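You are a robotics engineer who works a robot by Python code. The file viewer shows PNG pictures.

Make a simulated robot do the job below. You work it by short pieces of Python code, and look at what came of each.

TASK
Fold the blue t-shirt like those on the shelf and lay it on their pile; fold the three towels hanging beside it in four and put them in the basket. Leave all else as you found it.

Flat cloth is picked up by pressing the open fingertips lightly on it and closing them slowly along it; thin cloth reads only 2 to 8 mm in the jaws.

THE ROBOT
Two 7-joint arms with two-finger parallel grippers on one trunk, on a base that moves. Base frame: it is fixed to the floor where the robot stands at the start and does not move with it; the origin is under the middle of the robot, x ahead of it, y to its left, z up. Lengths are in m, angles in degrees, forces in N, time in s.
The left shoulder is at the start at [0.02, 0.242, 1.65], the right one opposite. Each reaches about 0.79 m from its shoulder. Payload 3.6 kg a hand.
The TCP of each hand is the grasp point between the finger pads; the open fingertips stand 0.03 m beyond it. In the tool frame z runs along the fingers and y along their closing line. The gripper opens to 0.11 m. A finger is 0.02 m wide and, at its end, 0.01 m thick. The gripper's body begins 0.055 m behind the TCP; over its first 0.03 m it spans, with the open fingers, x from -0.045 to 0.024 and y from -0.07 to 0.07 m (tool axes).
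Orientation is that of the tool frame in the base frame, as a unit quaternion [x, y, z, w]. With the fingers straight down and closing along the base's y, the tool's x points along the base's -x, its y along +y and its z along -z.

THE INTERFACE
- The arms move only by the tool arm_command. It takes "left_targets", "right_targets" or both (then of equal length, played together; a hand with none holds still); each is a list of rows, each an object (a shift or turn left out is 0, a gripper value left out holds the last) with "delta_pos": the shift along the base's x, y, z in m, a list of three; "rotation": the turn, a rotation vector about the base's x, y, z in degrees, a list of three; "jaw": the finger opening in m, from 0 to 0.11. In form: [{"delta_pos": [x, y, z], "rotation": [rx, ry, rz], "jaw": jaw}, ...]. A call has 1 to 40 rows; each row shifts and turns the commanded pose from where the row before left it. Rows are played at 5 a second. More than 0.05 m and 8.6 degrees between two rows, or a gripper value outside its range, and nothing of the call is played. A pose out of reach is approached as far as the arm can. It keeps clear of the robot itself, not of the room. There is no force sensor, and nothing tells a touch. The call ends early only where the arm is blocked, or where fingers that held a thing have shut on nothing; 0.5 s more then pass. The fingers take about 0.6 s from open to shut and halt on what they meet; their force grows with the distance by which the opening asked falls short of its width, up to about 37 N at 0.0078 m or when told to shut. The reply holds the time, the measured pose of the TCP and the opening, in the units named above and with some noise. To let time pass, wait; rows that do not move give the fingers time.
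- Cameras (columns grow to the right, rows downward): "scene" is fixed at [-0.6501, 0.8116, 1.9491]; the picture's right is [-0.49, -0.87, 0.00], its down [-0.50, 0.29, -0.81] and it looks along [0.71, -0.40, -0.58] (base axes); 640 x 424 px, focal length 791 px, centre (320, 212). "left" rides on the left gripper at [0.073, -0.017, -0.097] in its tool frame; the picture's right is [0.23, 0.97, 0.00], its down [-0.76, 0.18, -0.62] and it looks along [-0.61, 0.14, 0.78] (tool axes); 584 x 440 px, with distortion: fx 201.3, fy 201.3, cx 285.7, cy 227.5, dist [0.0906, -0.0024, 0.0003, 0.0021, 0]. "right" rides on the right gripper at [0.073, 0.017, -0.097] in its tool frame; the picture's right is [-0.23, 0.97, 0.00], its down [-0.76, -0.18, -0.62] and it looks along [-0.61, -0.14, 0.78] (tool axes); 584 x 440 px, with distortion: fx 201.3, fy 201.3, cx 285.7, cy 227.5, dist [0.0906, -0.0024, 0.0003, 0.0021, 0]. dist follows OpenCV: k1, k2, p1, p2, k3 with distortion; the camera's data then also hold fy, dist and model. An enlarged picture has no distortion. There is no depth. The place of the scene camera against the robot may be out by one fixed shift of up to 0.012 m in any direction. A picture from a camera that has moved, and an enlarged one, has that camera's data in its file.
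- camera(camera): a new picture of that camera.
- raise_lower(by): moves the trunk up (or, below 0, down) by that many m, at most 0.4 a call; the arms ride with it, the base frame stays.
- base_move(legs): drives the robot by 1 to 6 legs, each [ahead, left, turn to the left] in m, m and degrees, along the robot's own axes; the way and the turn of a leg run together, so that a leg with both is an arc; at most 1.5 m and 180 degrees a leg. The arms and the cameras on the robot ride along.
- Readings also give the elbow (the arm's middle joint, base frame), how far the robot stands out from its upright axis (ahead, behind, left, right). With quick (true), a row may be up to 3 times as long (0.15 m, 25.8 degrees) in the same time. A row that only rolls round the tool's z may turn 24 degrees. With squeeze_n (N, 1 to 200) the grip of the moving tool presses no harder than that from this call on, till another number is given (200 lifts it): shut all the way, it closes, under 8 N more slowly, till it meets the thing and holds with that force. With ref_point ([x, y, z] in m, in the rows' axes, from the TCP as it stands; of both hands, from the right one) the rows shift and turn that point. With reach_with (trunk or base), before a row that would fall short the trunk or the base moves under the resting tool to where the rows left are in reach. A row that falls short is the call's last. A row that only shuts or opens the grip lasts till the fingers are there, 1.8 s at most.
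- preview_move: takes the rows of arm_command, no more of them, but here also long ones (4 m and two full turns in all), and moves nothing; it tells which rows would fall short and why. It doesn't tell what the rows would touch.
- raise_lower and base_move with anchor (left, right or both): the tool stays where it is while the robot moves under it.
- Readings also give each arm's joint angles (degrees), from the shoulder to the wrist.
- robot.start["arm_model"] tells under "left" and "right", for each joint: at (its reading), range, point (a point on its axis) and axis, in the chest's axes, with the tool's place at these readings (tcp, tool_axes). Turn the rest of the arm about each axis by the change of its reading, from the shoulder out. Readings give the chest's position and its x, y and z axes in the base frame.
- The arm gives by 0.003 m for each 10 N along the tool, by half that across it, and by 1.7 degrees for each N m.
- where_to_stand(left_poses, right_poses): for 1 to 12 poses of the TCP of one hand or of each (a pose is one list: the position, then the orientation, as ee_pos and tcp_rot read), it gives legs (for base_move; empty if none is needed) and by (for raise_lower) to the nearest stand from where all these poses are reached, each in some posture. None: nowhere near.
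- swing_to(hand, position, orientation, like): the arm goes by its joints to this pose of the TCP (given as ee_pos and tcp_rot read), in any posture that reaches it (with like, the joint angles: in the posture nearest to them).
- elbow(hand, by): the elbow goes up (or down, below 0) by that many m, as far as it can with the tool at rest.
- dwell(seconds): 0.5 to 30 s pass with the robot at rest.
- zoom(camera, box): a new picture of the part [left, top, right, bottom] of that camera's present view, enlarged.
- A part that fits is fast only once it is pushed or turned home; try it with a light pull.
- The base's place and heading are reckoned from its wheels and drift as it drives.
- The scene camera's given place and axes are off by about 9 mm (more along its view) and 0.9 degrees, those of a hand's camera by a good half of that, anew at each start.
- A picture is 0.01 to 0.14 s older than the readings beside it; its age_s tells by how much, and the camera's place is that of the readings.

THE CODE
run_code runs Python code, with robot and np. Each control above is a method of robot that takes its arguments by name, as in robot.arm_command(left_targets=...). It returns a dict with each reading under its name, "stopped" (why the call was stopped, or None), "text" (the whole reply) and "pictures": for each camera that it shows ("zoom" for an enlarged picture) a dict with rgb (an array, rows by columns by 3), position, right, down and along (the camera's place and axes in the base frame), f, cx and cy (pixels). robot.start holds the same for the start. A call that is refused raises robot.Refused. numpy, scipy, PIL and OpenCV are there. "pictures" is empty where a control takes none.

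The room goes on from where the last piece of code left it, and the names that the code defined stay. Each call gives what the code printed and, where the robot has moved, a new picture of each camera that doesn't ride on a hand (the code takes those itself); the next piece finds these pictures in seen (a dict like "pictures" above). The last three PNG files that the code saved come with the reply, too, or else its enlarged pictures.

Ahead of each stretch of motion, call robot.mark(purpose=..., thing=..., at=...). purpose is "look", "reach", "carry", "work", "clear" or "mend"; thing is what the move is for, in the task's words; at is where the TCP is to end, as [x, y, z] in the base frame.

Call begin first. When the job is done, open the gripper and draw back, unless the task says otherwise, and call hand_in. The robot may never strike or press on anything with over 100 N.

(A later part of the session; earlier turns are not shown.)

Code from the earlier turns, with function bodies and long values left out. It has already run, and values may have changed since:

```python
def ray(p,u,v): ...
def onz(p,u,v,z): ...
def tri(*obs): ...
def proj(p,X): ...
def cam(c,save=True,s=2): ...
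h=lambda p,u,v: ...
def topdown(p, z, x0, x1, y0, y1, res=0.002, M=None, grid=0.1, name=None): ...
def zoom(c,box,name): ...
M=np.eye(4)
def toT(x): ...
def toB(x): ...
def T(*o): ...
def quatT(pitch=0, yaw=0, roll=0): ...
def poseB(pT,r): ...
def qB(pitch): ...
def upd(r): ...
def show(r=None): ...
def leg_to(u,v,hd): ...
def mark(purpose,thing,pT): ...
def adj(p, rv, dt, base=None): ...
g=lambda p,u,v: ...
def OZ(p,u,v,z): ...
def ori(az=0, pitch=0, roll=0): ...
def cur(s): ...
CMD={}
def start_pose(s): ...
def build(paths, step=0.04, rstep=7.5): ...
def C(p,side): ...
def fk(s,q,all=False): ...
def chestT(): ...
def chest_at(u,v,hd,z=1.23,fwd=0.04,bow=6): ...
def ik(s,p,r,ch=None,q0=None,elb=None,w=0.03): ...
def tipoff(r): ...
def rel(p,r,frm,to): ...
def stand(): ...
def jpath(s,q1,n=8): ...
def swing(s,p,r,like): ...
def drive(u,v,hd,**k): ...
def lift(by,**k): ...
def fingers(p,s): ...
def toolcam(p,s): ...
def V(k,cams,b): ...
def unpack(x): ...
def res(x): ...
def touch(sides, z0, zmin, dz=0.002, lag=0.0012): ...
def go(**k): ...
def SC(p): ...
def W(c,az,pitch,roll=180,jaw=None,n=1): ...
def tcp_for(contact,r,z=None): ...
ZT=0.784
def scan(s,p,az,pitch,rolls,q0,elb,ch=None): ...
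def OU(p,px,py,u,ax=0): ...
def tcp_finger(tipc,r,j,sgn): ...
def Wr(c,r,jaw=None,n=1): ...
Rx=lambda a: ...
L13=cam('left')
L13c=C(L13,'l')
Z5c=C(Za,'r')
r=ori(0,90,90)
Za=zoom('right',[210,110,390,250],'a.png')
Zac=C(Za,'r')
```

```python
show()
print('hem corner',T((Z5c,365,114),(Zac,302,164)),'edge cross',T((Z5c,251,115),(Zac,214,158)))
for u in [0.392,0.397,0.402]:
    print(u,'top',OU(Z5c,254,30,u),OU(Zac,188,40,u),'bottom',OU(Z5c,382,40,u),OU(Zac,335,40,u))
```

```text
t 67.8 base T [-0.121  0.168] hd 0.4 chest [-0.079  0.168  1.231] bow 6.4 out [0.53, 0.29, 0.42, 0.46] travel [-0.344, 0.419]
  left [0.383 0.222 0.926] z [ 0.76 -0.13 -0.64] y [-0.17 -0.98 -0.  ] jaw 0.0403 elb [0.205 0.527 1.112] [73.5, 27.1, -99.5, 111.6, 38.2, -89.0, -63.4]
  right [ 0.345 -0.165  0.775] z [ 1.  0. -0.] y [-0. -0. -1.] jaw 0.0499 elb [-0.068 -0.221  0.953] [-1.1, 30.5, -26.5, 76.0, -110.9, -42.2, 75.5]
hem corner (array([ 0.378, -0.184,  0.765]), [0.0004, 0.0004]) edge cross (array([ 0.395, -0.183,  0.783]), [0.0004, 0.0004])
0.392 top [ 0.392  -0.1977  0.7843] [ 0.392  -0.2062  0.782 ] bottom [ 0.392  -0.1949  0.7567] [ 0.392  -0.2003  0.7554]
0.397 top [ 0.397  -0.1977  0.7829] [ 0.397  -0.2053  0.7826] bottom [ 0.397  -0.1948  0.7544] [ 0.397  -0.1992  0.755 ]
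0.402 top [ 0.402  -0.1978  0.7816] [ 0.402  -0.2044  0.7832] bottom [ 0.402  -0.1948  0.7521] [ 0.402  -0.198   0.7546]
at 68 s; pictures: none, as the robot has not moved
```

```python
r=ori(0,90,90)
go(right=[([0.363,-0.170,0.775],r,None,2),([0.3625,-0.170,0.787],r,0.0,6),(None,None,None,2)])
Za=zoom('right',[210,110,390,250],'a.png')
```

```text
t 70.1 base T [-0.121  0.168] hd 0.4 chest [-0.079  0.168  1.231] bow 6.4 out [0.53, 0.29, 0.42, 0.46] travel [-0.344, 0.419]
  left [0.383 0.222 0.926] z [ 0.76 -0.13 -0.64] y [-0.17 -0.98 -0.  ] jaw 0.0403 elb [0.205 0.527 1.112] [73.5, 27.1, -99.5, 111.6, 38.2, -89.0, -63.4]
  right [ 0.363 -0.17   0.787] z [ 1.  0. -0.] y [-0. -0. -1.] jaw 0.0026 elb [-0.058 -0.224  0.954] [0.8, 31.1, -25.9, 76.7, -109.8, -39.2, 73.4]
at 70 s; pictures: scene, a.png
```

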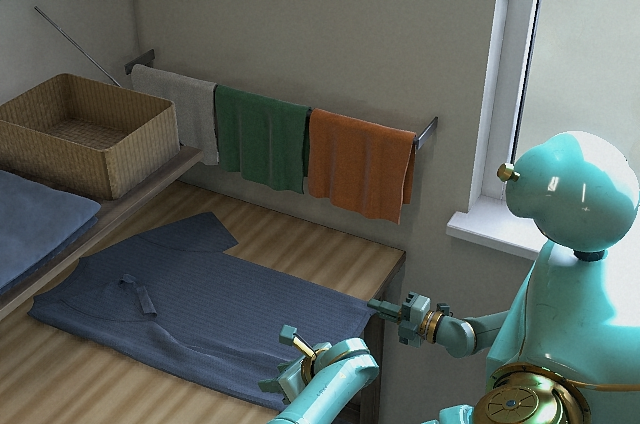

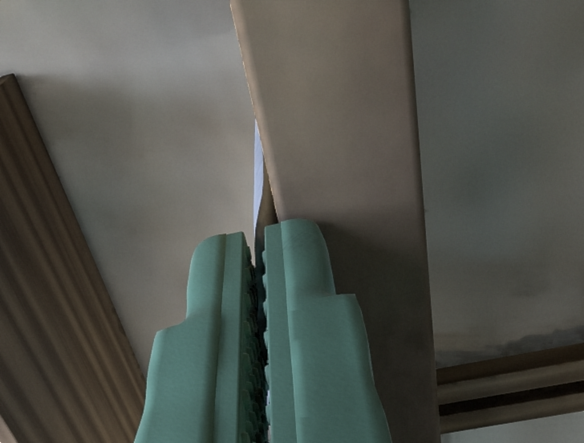

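```python
mark('work','blue t-shirt',[0.368,0.018,0.803])
def arcw(a,du=0): 
    return ([0.363+du,-0.074-0.096*np.cos(np.radians(a)),0.787+0.08*np.sin(np.radians(a))+0.016*a/180],ori(0,90,90+a),None,2)
path=[arcw(a,0.012*np.sin(np.radians(a))) for a in(20,45,70,95,120,140)]
go(right=path,rstep=8.3,preview=True)
go(right=path,rstep=8.3)
S=cam('scene');L=cam('left')
```

```text
22 rows; every row is in reach
t 75.2 base T [-0.121  0.168] hd 0.4 chest [-0.079  0.168  1.231] bow 6.4 out [0.53, 0.29, 0.42, 0.39] travel [-0.344, 0.419]
  left [0.383 0.222 0.926] z [ 0.76 -0.13 -0.64] y [-0.17 -0.98 -0.  ] jaw 0.0403 elb [0.205 0.527 1.111] [73.5, 27.1, -99.5, 111.7, 38.2, -89.1, -63.4]
  right [0.371 0.    0.851] z [ 1. -0. -0.] y [ 0.   -0.64  0.77] jaw 0.0026 elb [-0.058 -0.147  0.924] [1.8, 16.6, -32.7, 94.0, -81.2, -39.7, -114.2]
at 76 s; pictures: scene, scene.png, left.png
```

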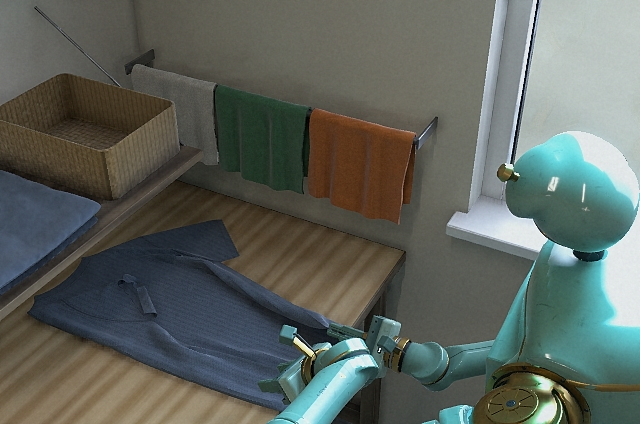

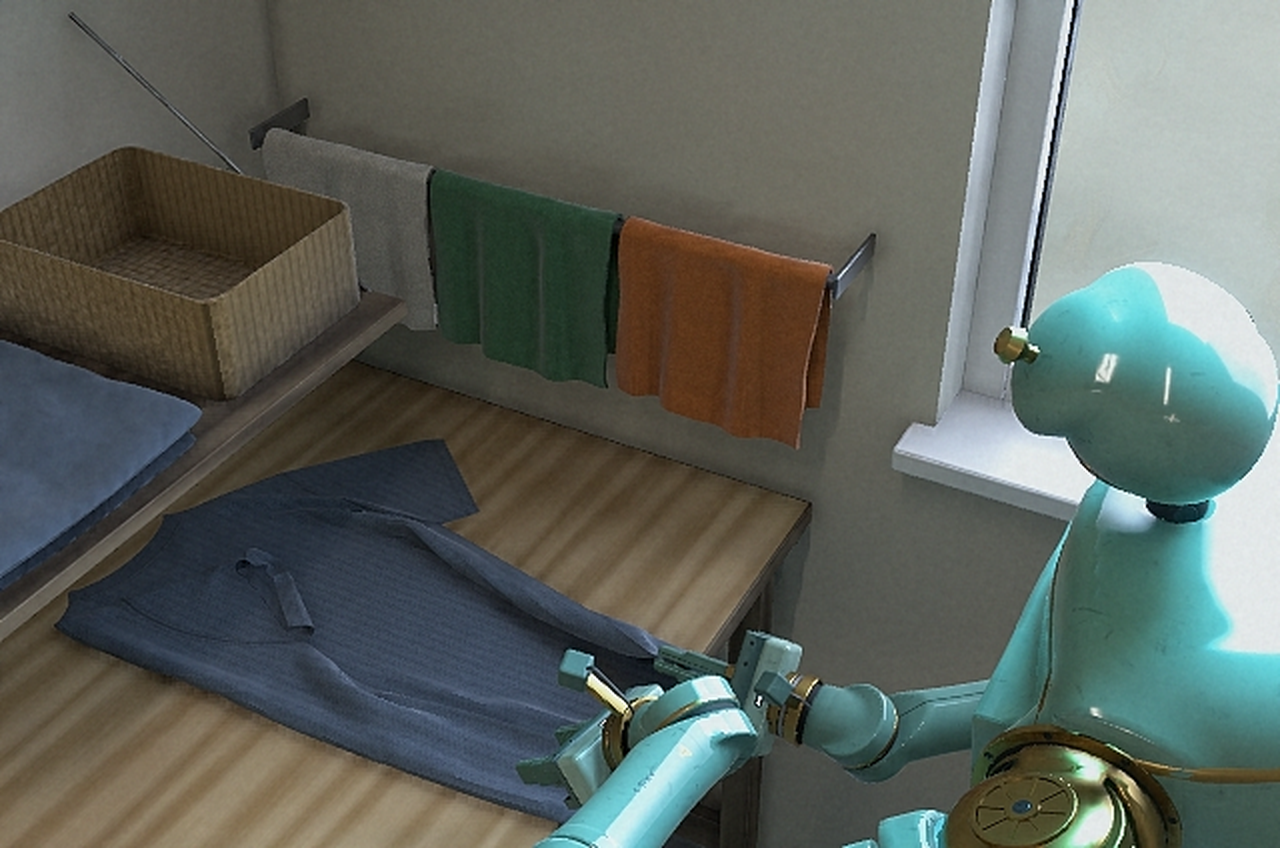

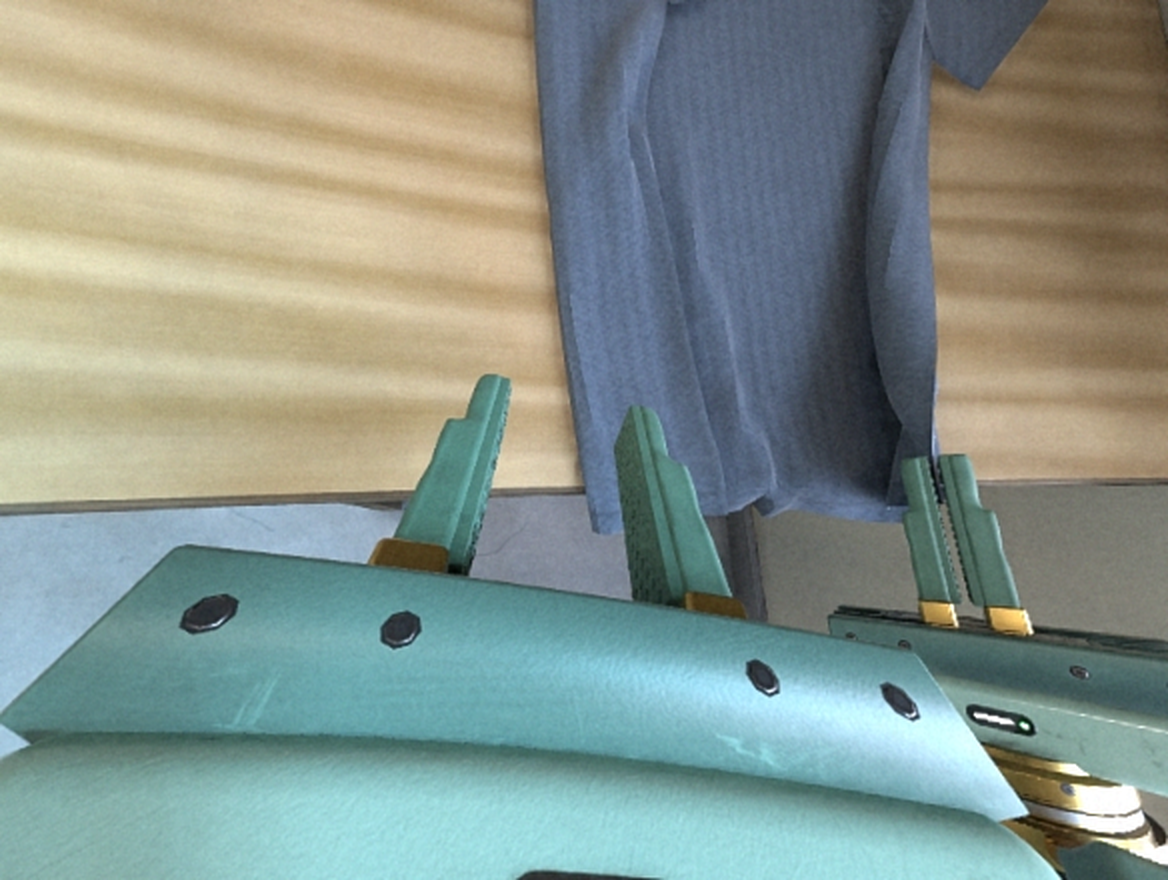

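```python
go(right=[([0.374,0.016,0.825],ori(0,90,250),None,3),([0.374,0.019,0.803],ori(0,90,268),None,3),([0.374,0.019,0.808],None,0.014,3)],quiet=True)
mark('clear','blue t-shirt',[0.32,0.02,0.81])
go(right=[([0.32,0.019,0.806],None,None,3)])
L=cam('left');S=cam('scene',False);topdown(SC(S),ZT+0.004,0.35,1.15,-0.42,0.5,M=M,res=0.001,grid=0.05,name='b.png');Za=zoom('scene',[110,200,350,370],'a.png')
```

```text
t 78.9 base T [-0.121  0.168] hd 0.4 chest [-0.079  0.168  1.231] bow 6.4 out [0.53, 0.29, 0.42, 0.39] travel [-0.344, 0.419]
  left [0.383 0.222 0.926] z [ 0.76 -0.13 -0.64] y [-0.17 -0.98 -0.  ] jaw 0.0403 elb [0.205 0.527 1.111] [73.5, 27.1, -99.5, 111.7, 38.2, -89.1, -63.4]
  right [0.319 0.019 0.806] z [1. 0. 0.] y [-0.   -0.03  1.  ] jaw 0.014 elb [-0.079 -0.145  0.924] [-1.8, 16.5, -39.1, 88.4, -90.5, -49.4, -137.5]
at 79 s; pictures: scene, left.png, b.png, a.png
```

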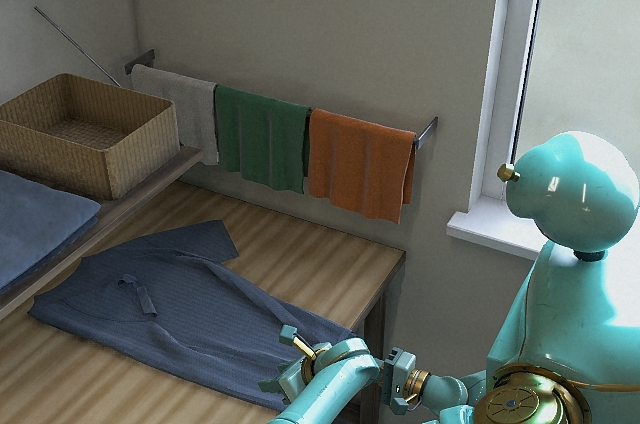

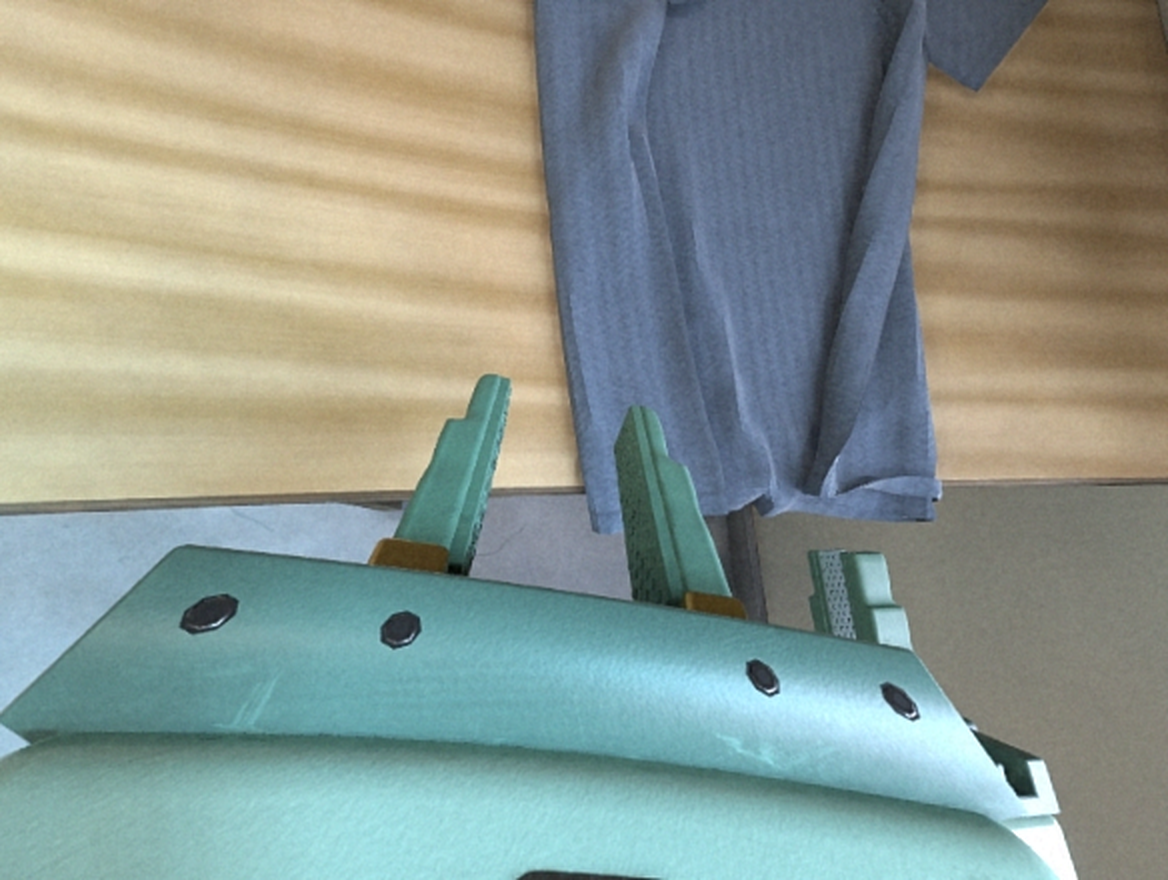

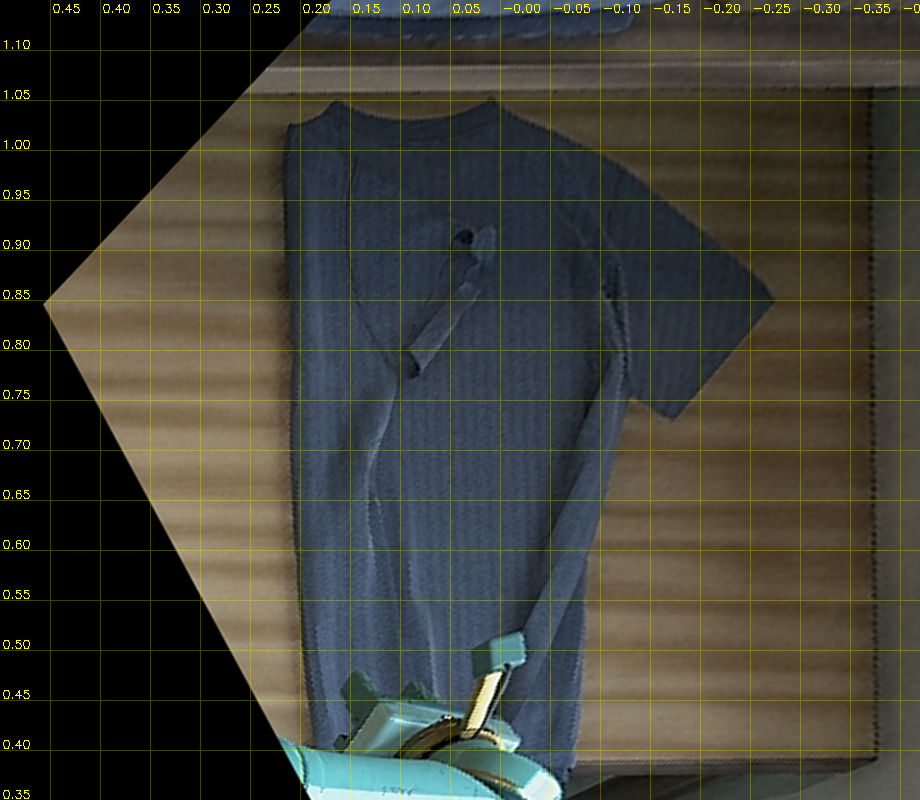

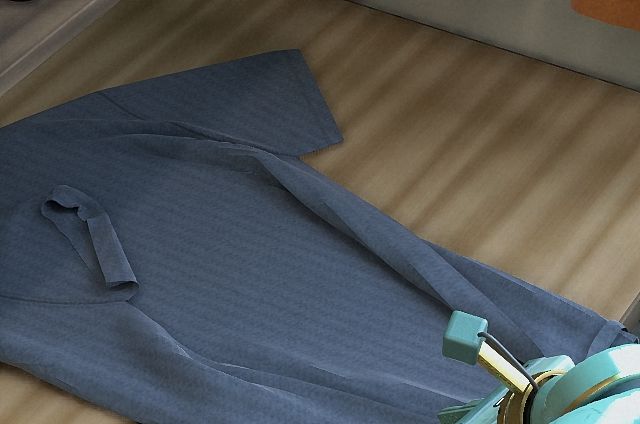

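```python
mark('reach','blue t-shirt',[0.815,-0.208,0.812])
go(right=[([0.32,-0.02,0.86],ori(0,70,230),0.03),([0.37,-0.07,0.90],ori(-20,45,180),0.035)],left=[(None,None,None),([0.38,0.30,0.95],None,None)])
drive(0.15,0.25,30)
R13=cam('right')
```

```text
t 82.4 base T [-0.121  0.168] hd 0.4 chest [-0.079  0.168  1.231] bow 6.4 out [0.53, 0.29, 0.5, 0.3] travel [-0.344, 0.419]
  left [0.38  0.299 0.95 ] z [ 0.76 -0.13 -0.64] y [-0.18 -0.98 -0.  ] jaw 0.0403 elb [0.173 0.598 1.14 ] [76.9, 42.1, -99.8, 121.2, 37.3, -82.3, -68.7]
  right [ 0.369 -0.07   0.9  ] z [ 0.66 -0.24 -0.71] y [-0.34 -0.94  0.  ] jaw 0.0359 elb [-0.023 -0.042  0.919] [7.6, -5.1, -5.8, 117.6, 5.0, -92.3, -131.7]
t 87.0 base T [0.148 0.243] hd 29.7 chest [0.185 0.268 1.231] bow 6.4 out [0.53, 0.33, 0.5, 0.3] travel [-0.344, 0.419]
  left [0.519 0.609 0.949] z [ 0.72  0.26 -0.64] y [ 0.33 -0.94 -0.  ] jaw 0.0403 elb [0.191 0.766 1.14 ] [76.8, 42.0, -99.8, 121.2, 37.3, -82.4, -68.6]
  right [0.691 0.282 0.899] z [ 0.7   0.12 -0.71] y [ 0.17 -0.99  0.  ] jaw 0.0359 elb [0.353 0.092 0.918] [8.3, -0.1, -9.4, 117.5, 7.9, -94.8, -125.5]
at 87 s; pictures: scene, right.png
```

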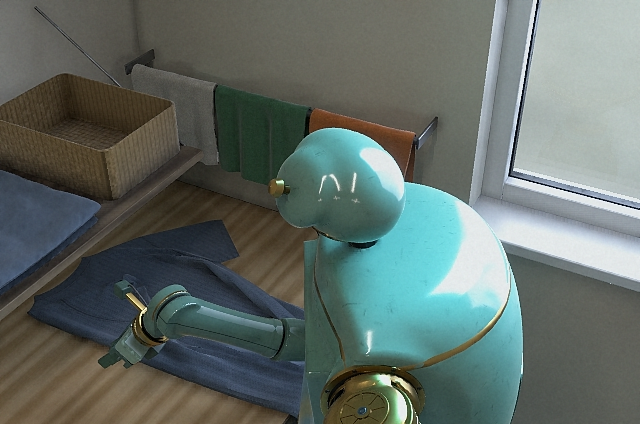

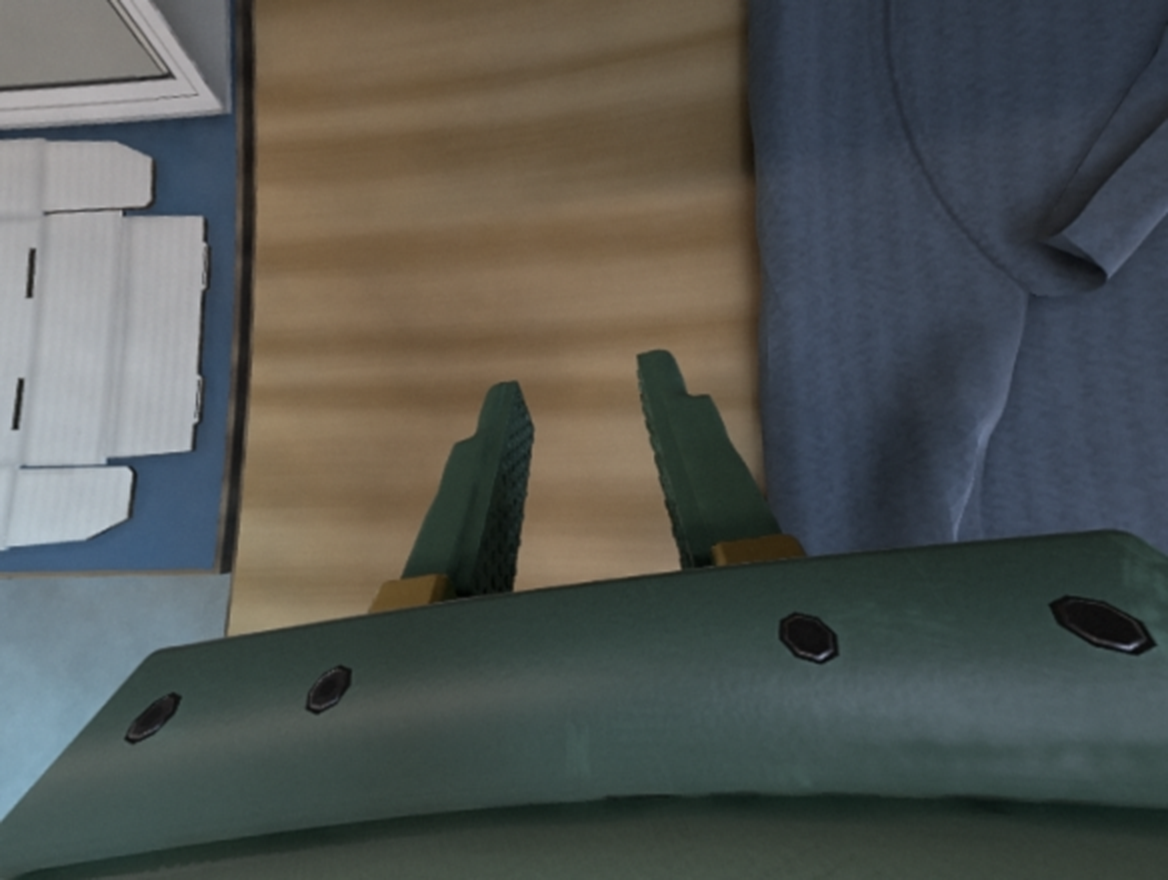

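```python
go(right=[([0.82,0.02,0.885],ori(-20,47,180),0.035)],quiet=True)
R14=cam('right',False);topdown(C(R14,'r'),ZT+0.002,0.68,1.1,-0.33,0.3,M=M,res=0.0007,grid=0.05,name='a.png')
go(right=[([0.805,-0.19,0.85],ori(-40,45,180),0.035)])
R15=cam('right');topdown(C(R15,'r'),ZT,0.68,1.0,-0.38,0.0,M=M,res=0.0005,grid=0.05,name='b.png');
```

```text
t 90.8 base T [0.148 0.243] hd 29.7 chest [0.184 0.268 1.231] bow 6.4 out [0.53, 0.33, 0.5, 0.74] travel [-0.344, 0.419]
  left [0.518 0.608 0.95 ] z [ 0.72  0.26 -0.64] y [ 0.33 -0.94 -0.  ] jaw 0.0403 elb [0.191 0.766 1.14 ] [76.8, 42.1, -99.8, 121.2, 37.3, -82.4, -68.6]
  right [ 0.804 -0.191  0.85 ] z [ 0.54 -0.45 -0.71] y [-0.64 -0.77 -0.  ] jaw 0.0359 elb [ 0.415 -0.066  0.961] [4.6, 28.1, 36.8, 84.7, 18.0, -74.3, -120.7]
at 91 s; pictures: scene, a.png, right.png, b.png
```

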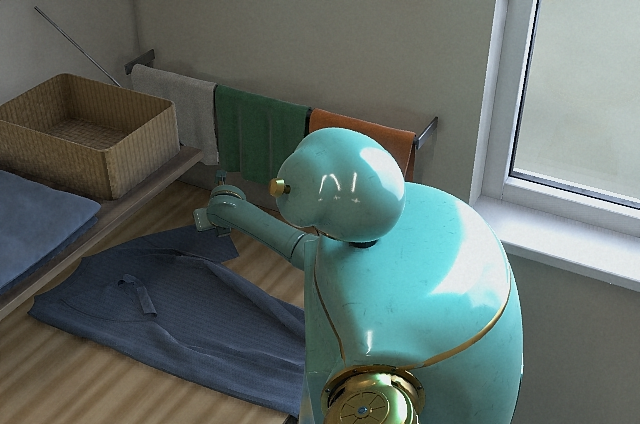

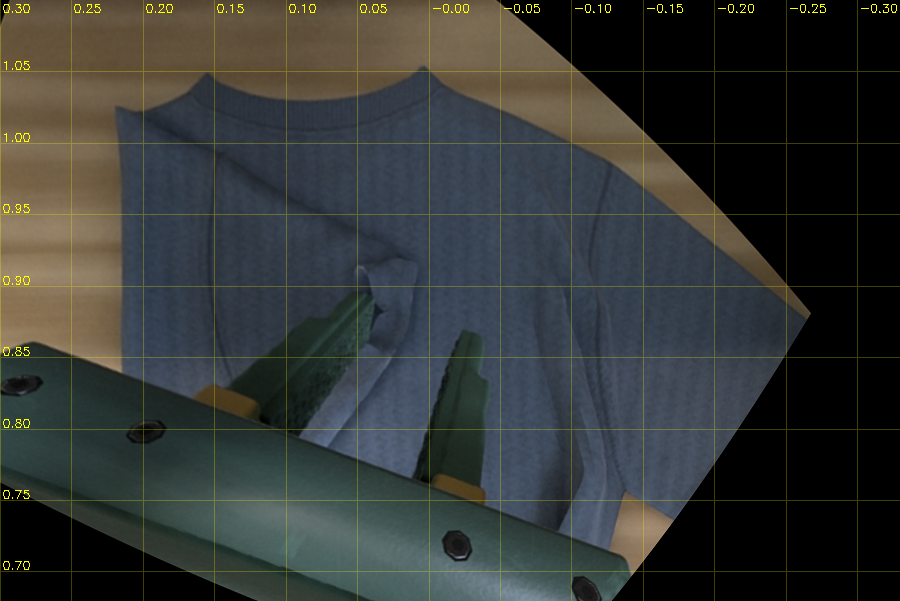

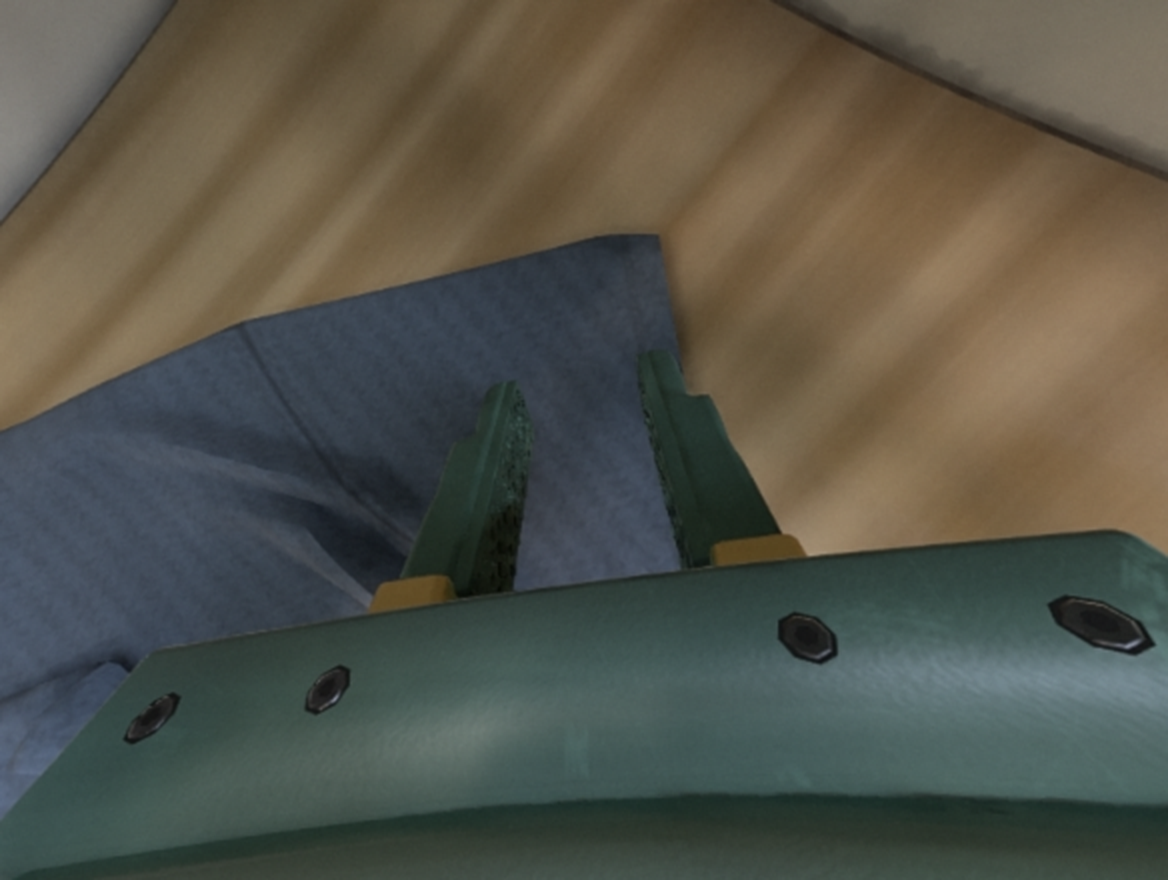

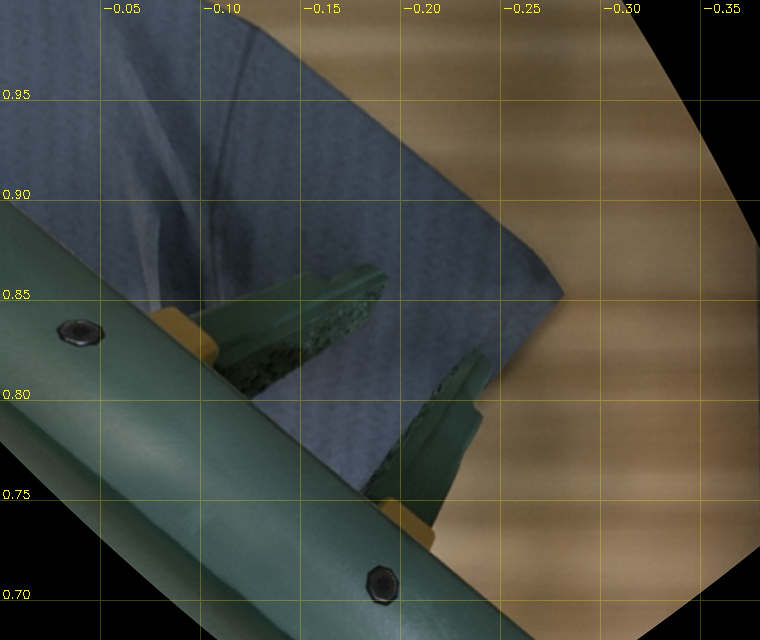

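```python
go(right=[W([0.829,-0.226,0.788],-42,45,n=3)],quiet=True)
touch(['right'],{'right':0.0003},{'right':0.803},dz=0.003)
go(right=[(CMD['right'][0]+[0.009,0.010,0.001],None,0.0,7),(None,None,None,2)])
mark('work','blue t-shirt',[0.85,0.10,0.825])
path=[W([0.858,-0.20,0.83],-36,48),W([0.868,-0.14,0.872],-22,53),W([0.868,-0.06,0.885],-4,56)]
go(right=path,step=0.03)
R16=cam('right');Za=zoom('scene',[20,190,340,424],'a.png')
```

```text
{'right': [(np.float64(0.8133), np.float64(0.0011)), (np.float64(0.8103), np.float64(0.0019))]}
t 95.2 base T [0.148 0.243] hd 29.7 chest [0.184 0.268 1.231] bow 6.4 out [0.53, 0.33, 0.5, 0.76] travel [-0.344, 0.419]
  left [0.518 0.608 0.95 ] z [ 0.72  0.26 -0.64] y [ 0.33 -0.94 -0.  ] jaw 0.0403 elb [0.191 0.766 1.14 ] [76.8, 42.0, -99.8, 121.2, 37.3, -82.4, -68.6]
  right [ 0.827 -0.206  0.812] z [ 0.52 -0.48 -0.7 ] y [-0.67 -0.74  0.01] jaw 0.0031 elb [ 0.444 -0.065  0.973] [9.8, 31.5, 31.9, 69.0, 11.6, -63.6, -118.6]
t 97.4 base T [0.148 0.243] hd 29.7 chest [0.184 0.267 1.23 ] bow 6.4 out [0.53, 0.33, 0.5, 0.64] travel [-0.344, 0.419]
  left [0.518 0.608 0.95 ] z [ 0.73  0.26 -0.64] y [ 0.33 -0.94 -0.  ] jaw 0.0403 elb [0.191 0.767 1.14 ] [76.9, 42.1, -99.8, 121.3, 37.4, -82.5, -68.6]
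  right [ 0.848 -0.059  0.91 ] z [ 0.83 -0.06 -0.56] y [-0.07 -1.    0.  ] jaw 0.0029 elb [ 0.409 -0.102  0.98 ] [-1.8, 35.4, 24.2, 97.3, 31.0, -57.3, -140.0]
at 99 s; pictures: scene, right.png, a.png
```

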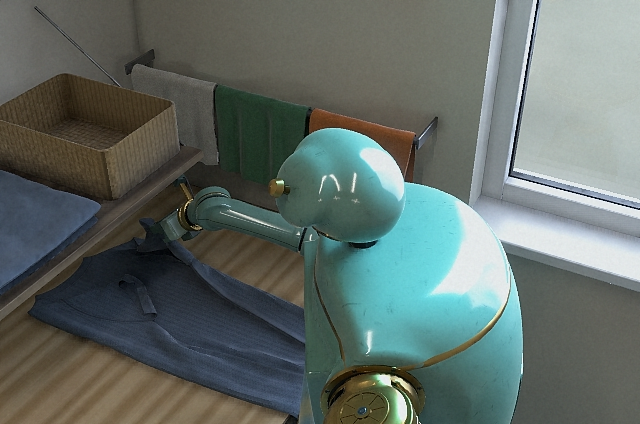

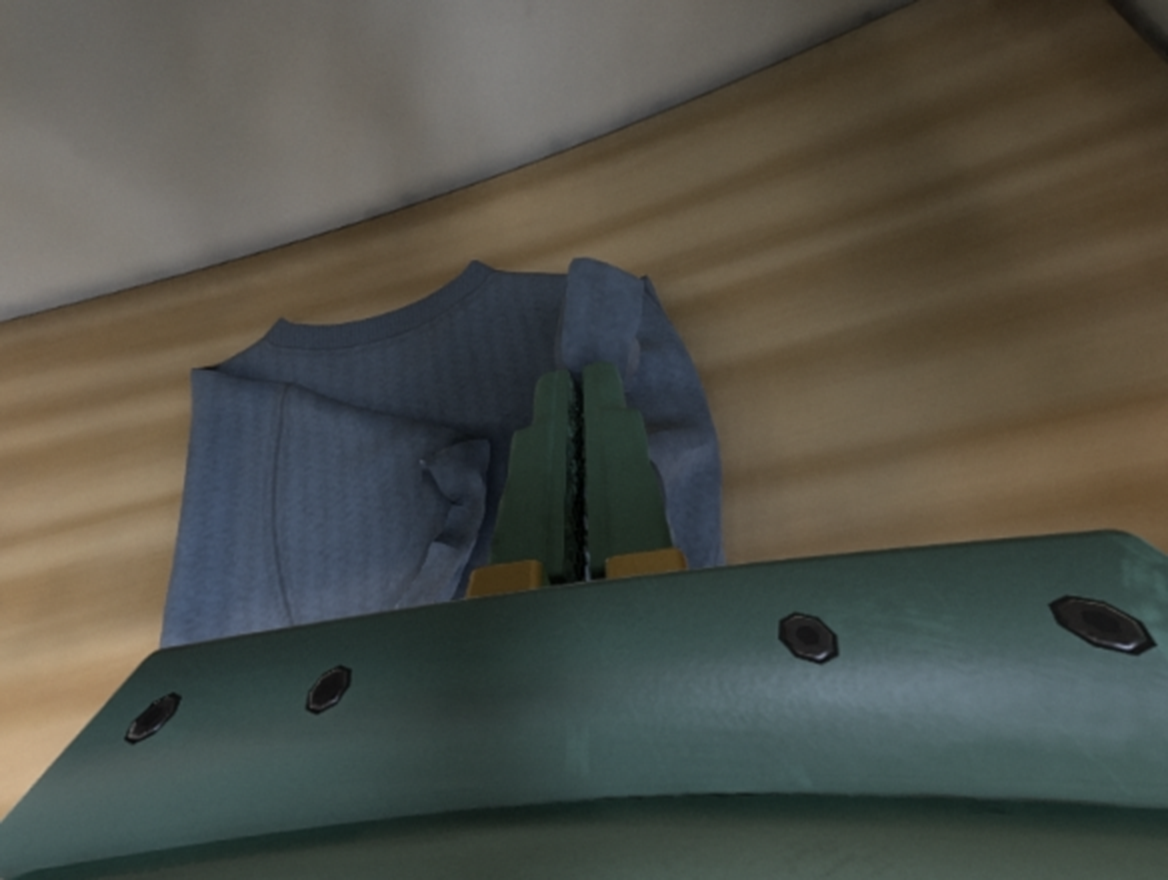

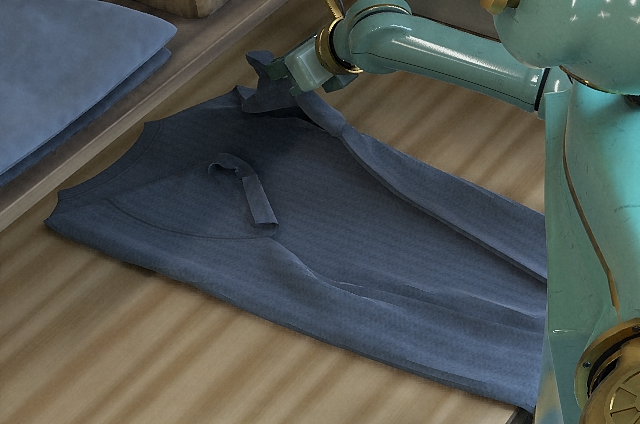

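```python
path=[W([0.868,0.02,0.875],10,53),W([0.866,0.075,0.843],20,48),W([0.864,0.10,0.812],24,45)]
go(right=path,step=0.03,preview=True)
go(right=path,step=0.03)
R16=cam('right',False);topdown(C(R16,'r'),ZT+0.004,0.78,1.1,-0.2,0.3,M=M,res=0.0006,grid=0.05,name='c.png')
Za=zoom('scene',[20,190,340,424],'a.png');S=cam('scene',False);topdown(SC(S),ZT+0.004,0.35,1.15,-0.42,0.5,M=M,res=0.001,grid=0.05,name='b.png');
```

```text
8 rows; every row is in reach
t 100.7 base T [0.148 0.243] hd 29.7 chest [0.184 0.267 1.231] bow 6.4 out [0.56, 0.33, 0.5, 0.53] travel [-0.344, 0.419]
  left [0.518 0.608 0.95 ] z [ 0.73  0.26 -0.64] y [ 0.33 -0.94 -0.  ] jaw 0.0403 elb [0.191 0.766 1.14 ] [76.8, 42.0, -99.8, 121.2, 37.3, -82.4, -68.6]
  right [0.851 0.095 0.841] z [ 0.65  0.28 -0.71] y [ 0.4  -0.91  0.  ] jaw 0.0029 elb [ 0.471 -0.091  1.005] [12.0, 43.5, -6.2, 85.8, 49.1, -50.9, -155.4]
at 101 s; pictures: scene, c.png, a.png, b.png
```

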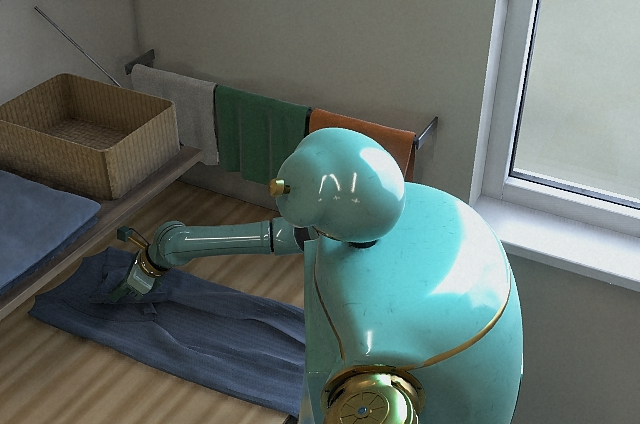

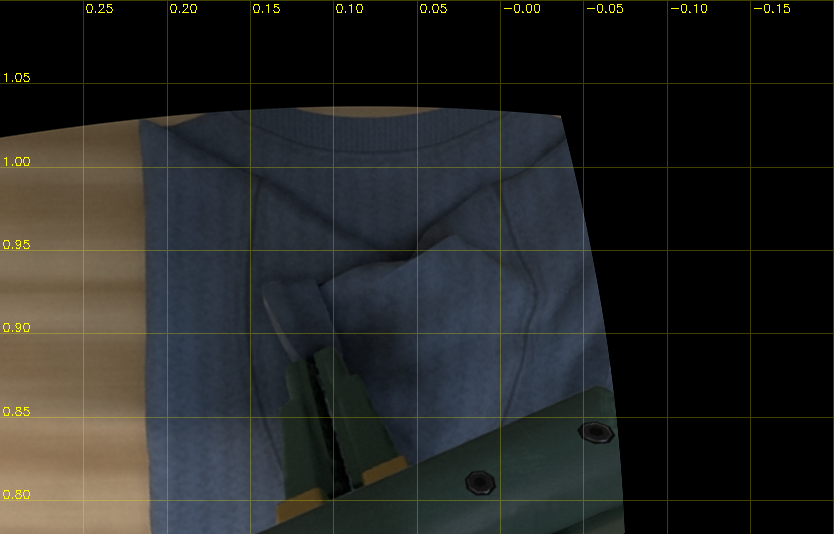

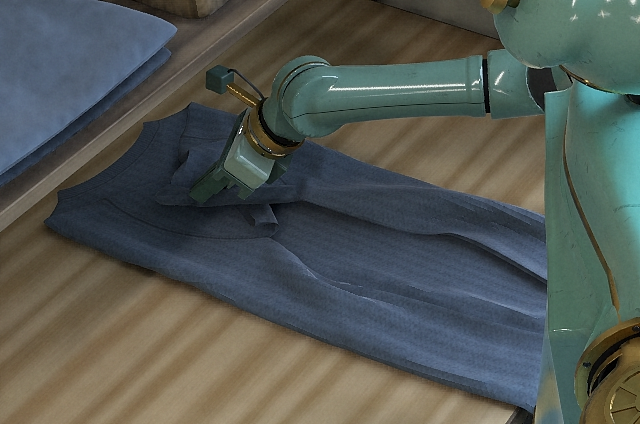

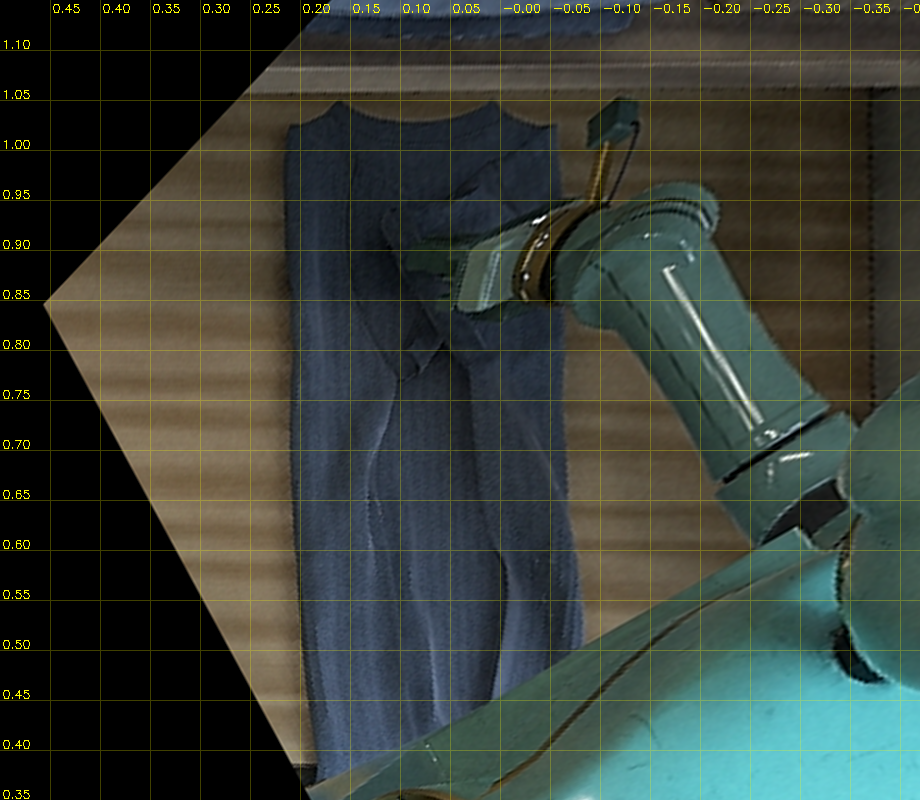

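```python
go(right=[W([0.864,0.104,0.803],24,45,n=2),W([0.860,0.113,0.804],24,45,jaw=0.024,n=3)],quiet=True)
mark('clear','blue t-shirt',[0.68,0.30,0.92])
go(right=[W([0.85,0.14,0.808],24,45,n=2),W([0.81,0.19,0.865],25,45,n=2)],quiet=True)
R17=cam('right')
go(right=[([0.66,0.32,0.92],ori(25,45,180),0.05)],quiet=True)
drive(-0.12,0.15,0)
Za=zoom('scene',[20,190,380,424],'a.png');S=cam('scene',False);topdown(SC(S),ZT+0.004,0.35,1.15,-0.42,0.5,M=M,res=0.001,grid=0.05,name='b.png');R18=cam('right')
```

```text
t 107.0 base T [-0.119  0.152] hd 0.2 chest [-0.078  0.156  1.231] bow 6.4 out [0.53, 0.29, 0.5, 0.37] travel [-0.345, 0.419]
  left [0.381 0.287 0.949] z [ 0.76 -0.13 -0.64] y [-0.17 -0.98 -0.  ] jaw 0.0403 elb [0.173 0.585 1.14 ] [76.8, 42.0, -99.8, 121.1, 37.2, -82.4, -68.6]
  right [ 0.362 -0.033  0.919] z [ 0.7  -0.06 -0.71] y [-0.08 -1.    0.  ] jaw 0.0502 elb [-0.001 -0.15   0.928] [12.1, 13.9, -22.3, 122.6, 23.7, -99.8, -119.0]
at 107 s; pictures: scene, a.png, b.png, right.png
```

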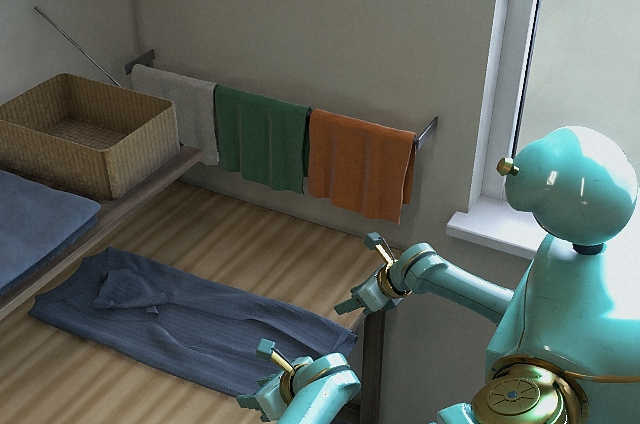

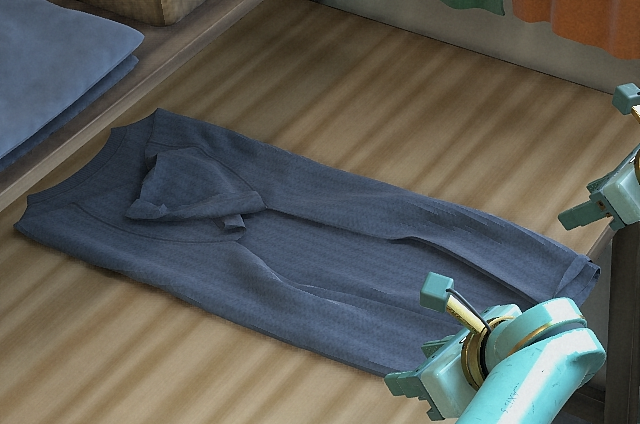

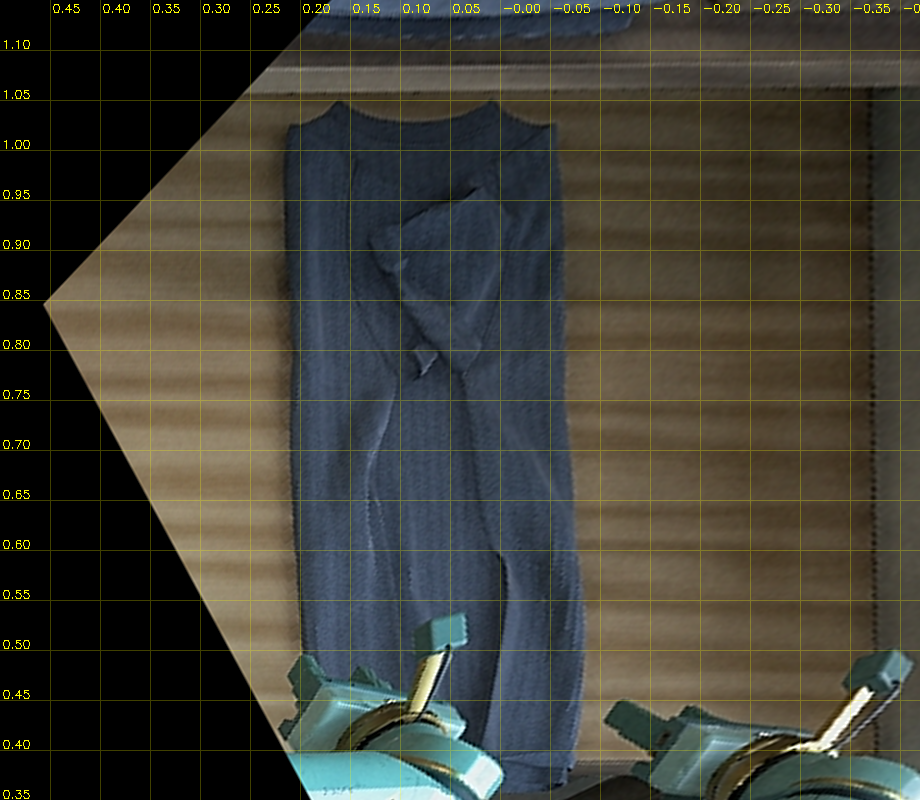

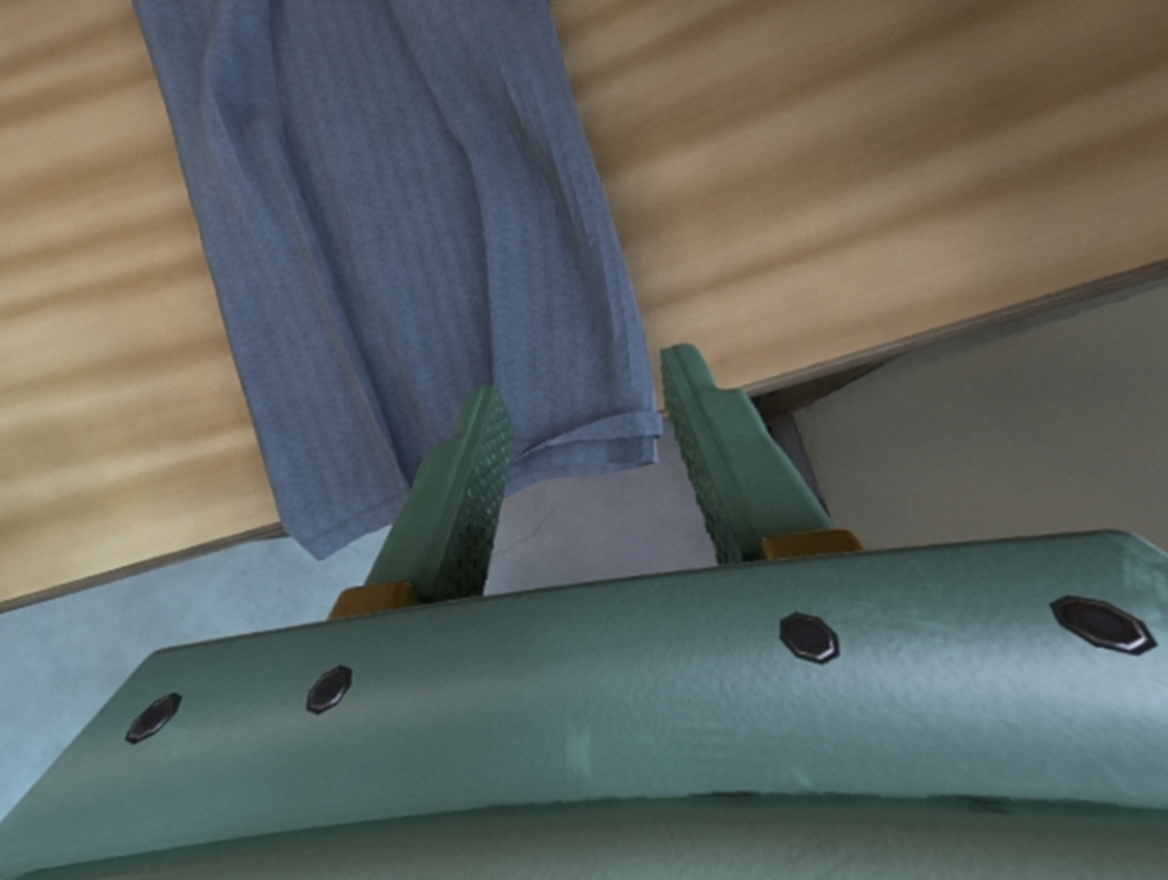

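```python
R18c=C(R18,'r');print('hemL',OZ(*h(R18c,318,560),0.778),'L fold',OZ(*h(R18c,280,520),0.788),'hemR',OZ(*h(R18c,657,462),0.78),'R fold',OZ(*h(R18c,653,405),0.788),'edge',OZ(*h(R18c,200,548),0.782),OZ(*h(R18c,800,372),0.782))
mark('reach','blue t-shirt',[0.362,0.163,0.785])
pl=[([0.33,0.21,0.86],ori(0,70,-125),0.06),([0.33,0.162,0.78],ori(0,90,-90),0.06)]
pr=[([0.33,-0.045,0.85],ori(0,70,125),0.06),([0.33,-0.05,0.78],ori(0,90,90),0.06)]
go(left=pl,right=pr,preview=True)
go(left=pl,right=pr)
Za=zoom('left',[180,90,400,260],'a.png');Zb=zoom('right',[180,90,400,260],'b.png')
```

```text
hemL [0.356 0.167 0.778] L fold [0.386 0.18  0.788] hemR [ 0.363 -0.06   0.78 ] R fold [ 0.395 -0.066  0.788] edge [0.382 0.241 0.782] [ 0.393 -0.148  0.782]
15 rows; every row is in reach
t 111.1 base T [-0.119  0.152] hd 0.2 chest [-0.079  0.155  1.231] bow 6.4 out [0.48, 0.29, 0.3, 0.39] travel [-0.345, 0.419]
  left [0.328 0.161 0.78 ] z [1. 0. 0.] y [-0.  0.  1.] jaw 0.0582 elb [0.059 0.389 0.94 ] [28.8, 3.7, -87.5, 61.7, -45.0, -91.0, 56.5]
  right [ 0.329 -0.049  0.78 ] z [ 1.   -0.01  0.  ] y [ 0.   -0.01 -1.  ] jaw 0.059 elb [-0.083 -0.162  0.926] [-3.1, 16.7, -29.6, 81.6, -106.1, -43.3, 55.0]
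at 111 s; pictures: scene, a.png, b.png
```

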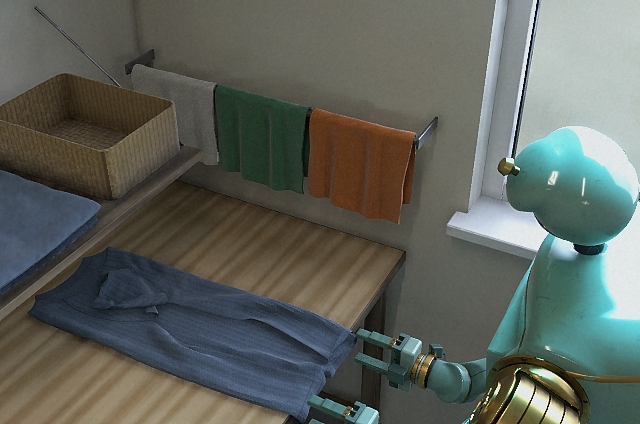

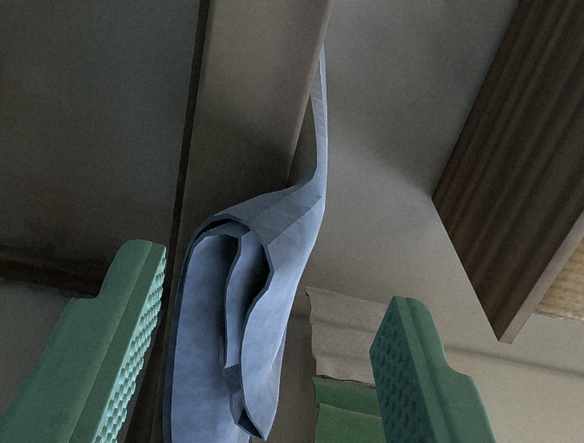

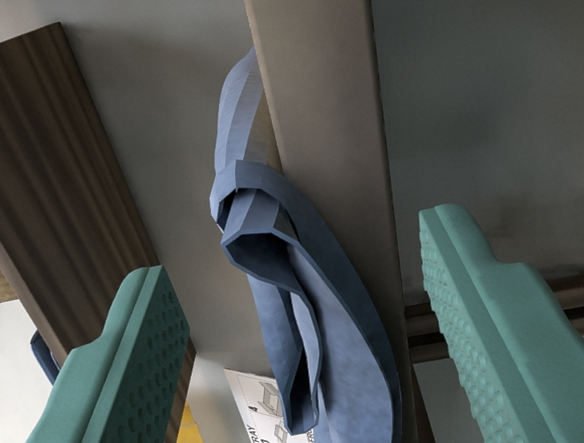

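```python
Zac=C(Za,'l');Zbc=C(Zb,'r')
for u in [0.38,0.385,0.39,0.395]:
    print(u,'L',OU(Zac,310,100,u),OU(Zac,197,100,u),'R',OU(Zbc,262,100,u),OU(Zbc,381,100,u))
print('L fold',OU(Zac,300,185,0.385),'hem top',OU(Zac,272,270,0.358),'hem bot',OU(Zac,184,270,0.365))
print('R fold',OU(Zbc,240,160,0.385),'hem',OU(Zbc,222,243,0.365),OU(Zbc,330,270,0.37))
```

```text
0.38 L [0.38   0.2063 0.7788] [0.38   0.1997 0.7517] R [ 0.38   -0.0856  0.782 ] [ 0.38   -0.0797  0.7549]
0.385 L [0.385  0.2052 0.7793] [0.385  0.1984 0.7512] R [ 0.385  -0.0846  0.7824] [ 0.385  -0.0784  0.7543]
0.39 L [0.39   0.2041 0.7797] [0.39   0.1971 0.7507] R [ 0.39   -0.0835  0.7829] [ 0.39   -0.0771  0.7538]
0.395 L [0.395  0.2031 0.7802] [0.395  0.1958 0.7502] R [ 0.395  -0.0824  0.7833] [ 0.395  -0.0758  0.7532]
L fold [0.385  0.1832 0.7824] hem top [0.358  0.1699 0.778 ] hem bot [0.365  0.1603 0.7556]
R fold [ 0.385  -0.0718  0.7914] hem [ 0.365  -0.0594  0.798 ] [ 0.37   -0.0436  0.7735]
at 111 s; pictures: none, as the robot has not moved
```

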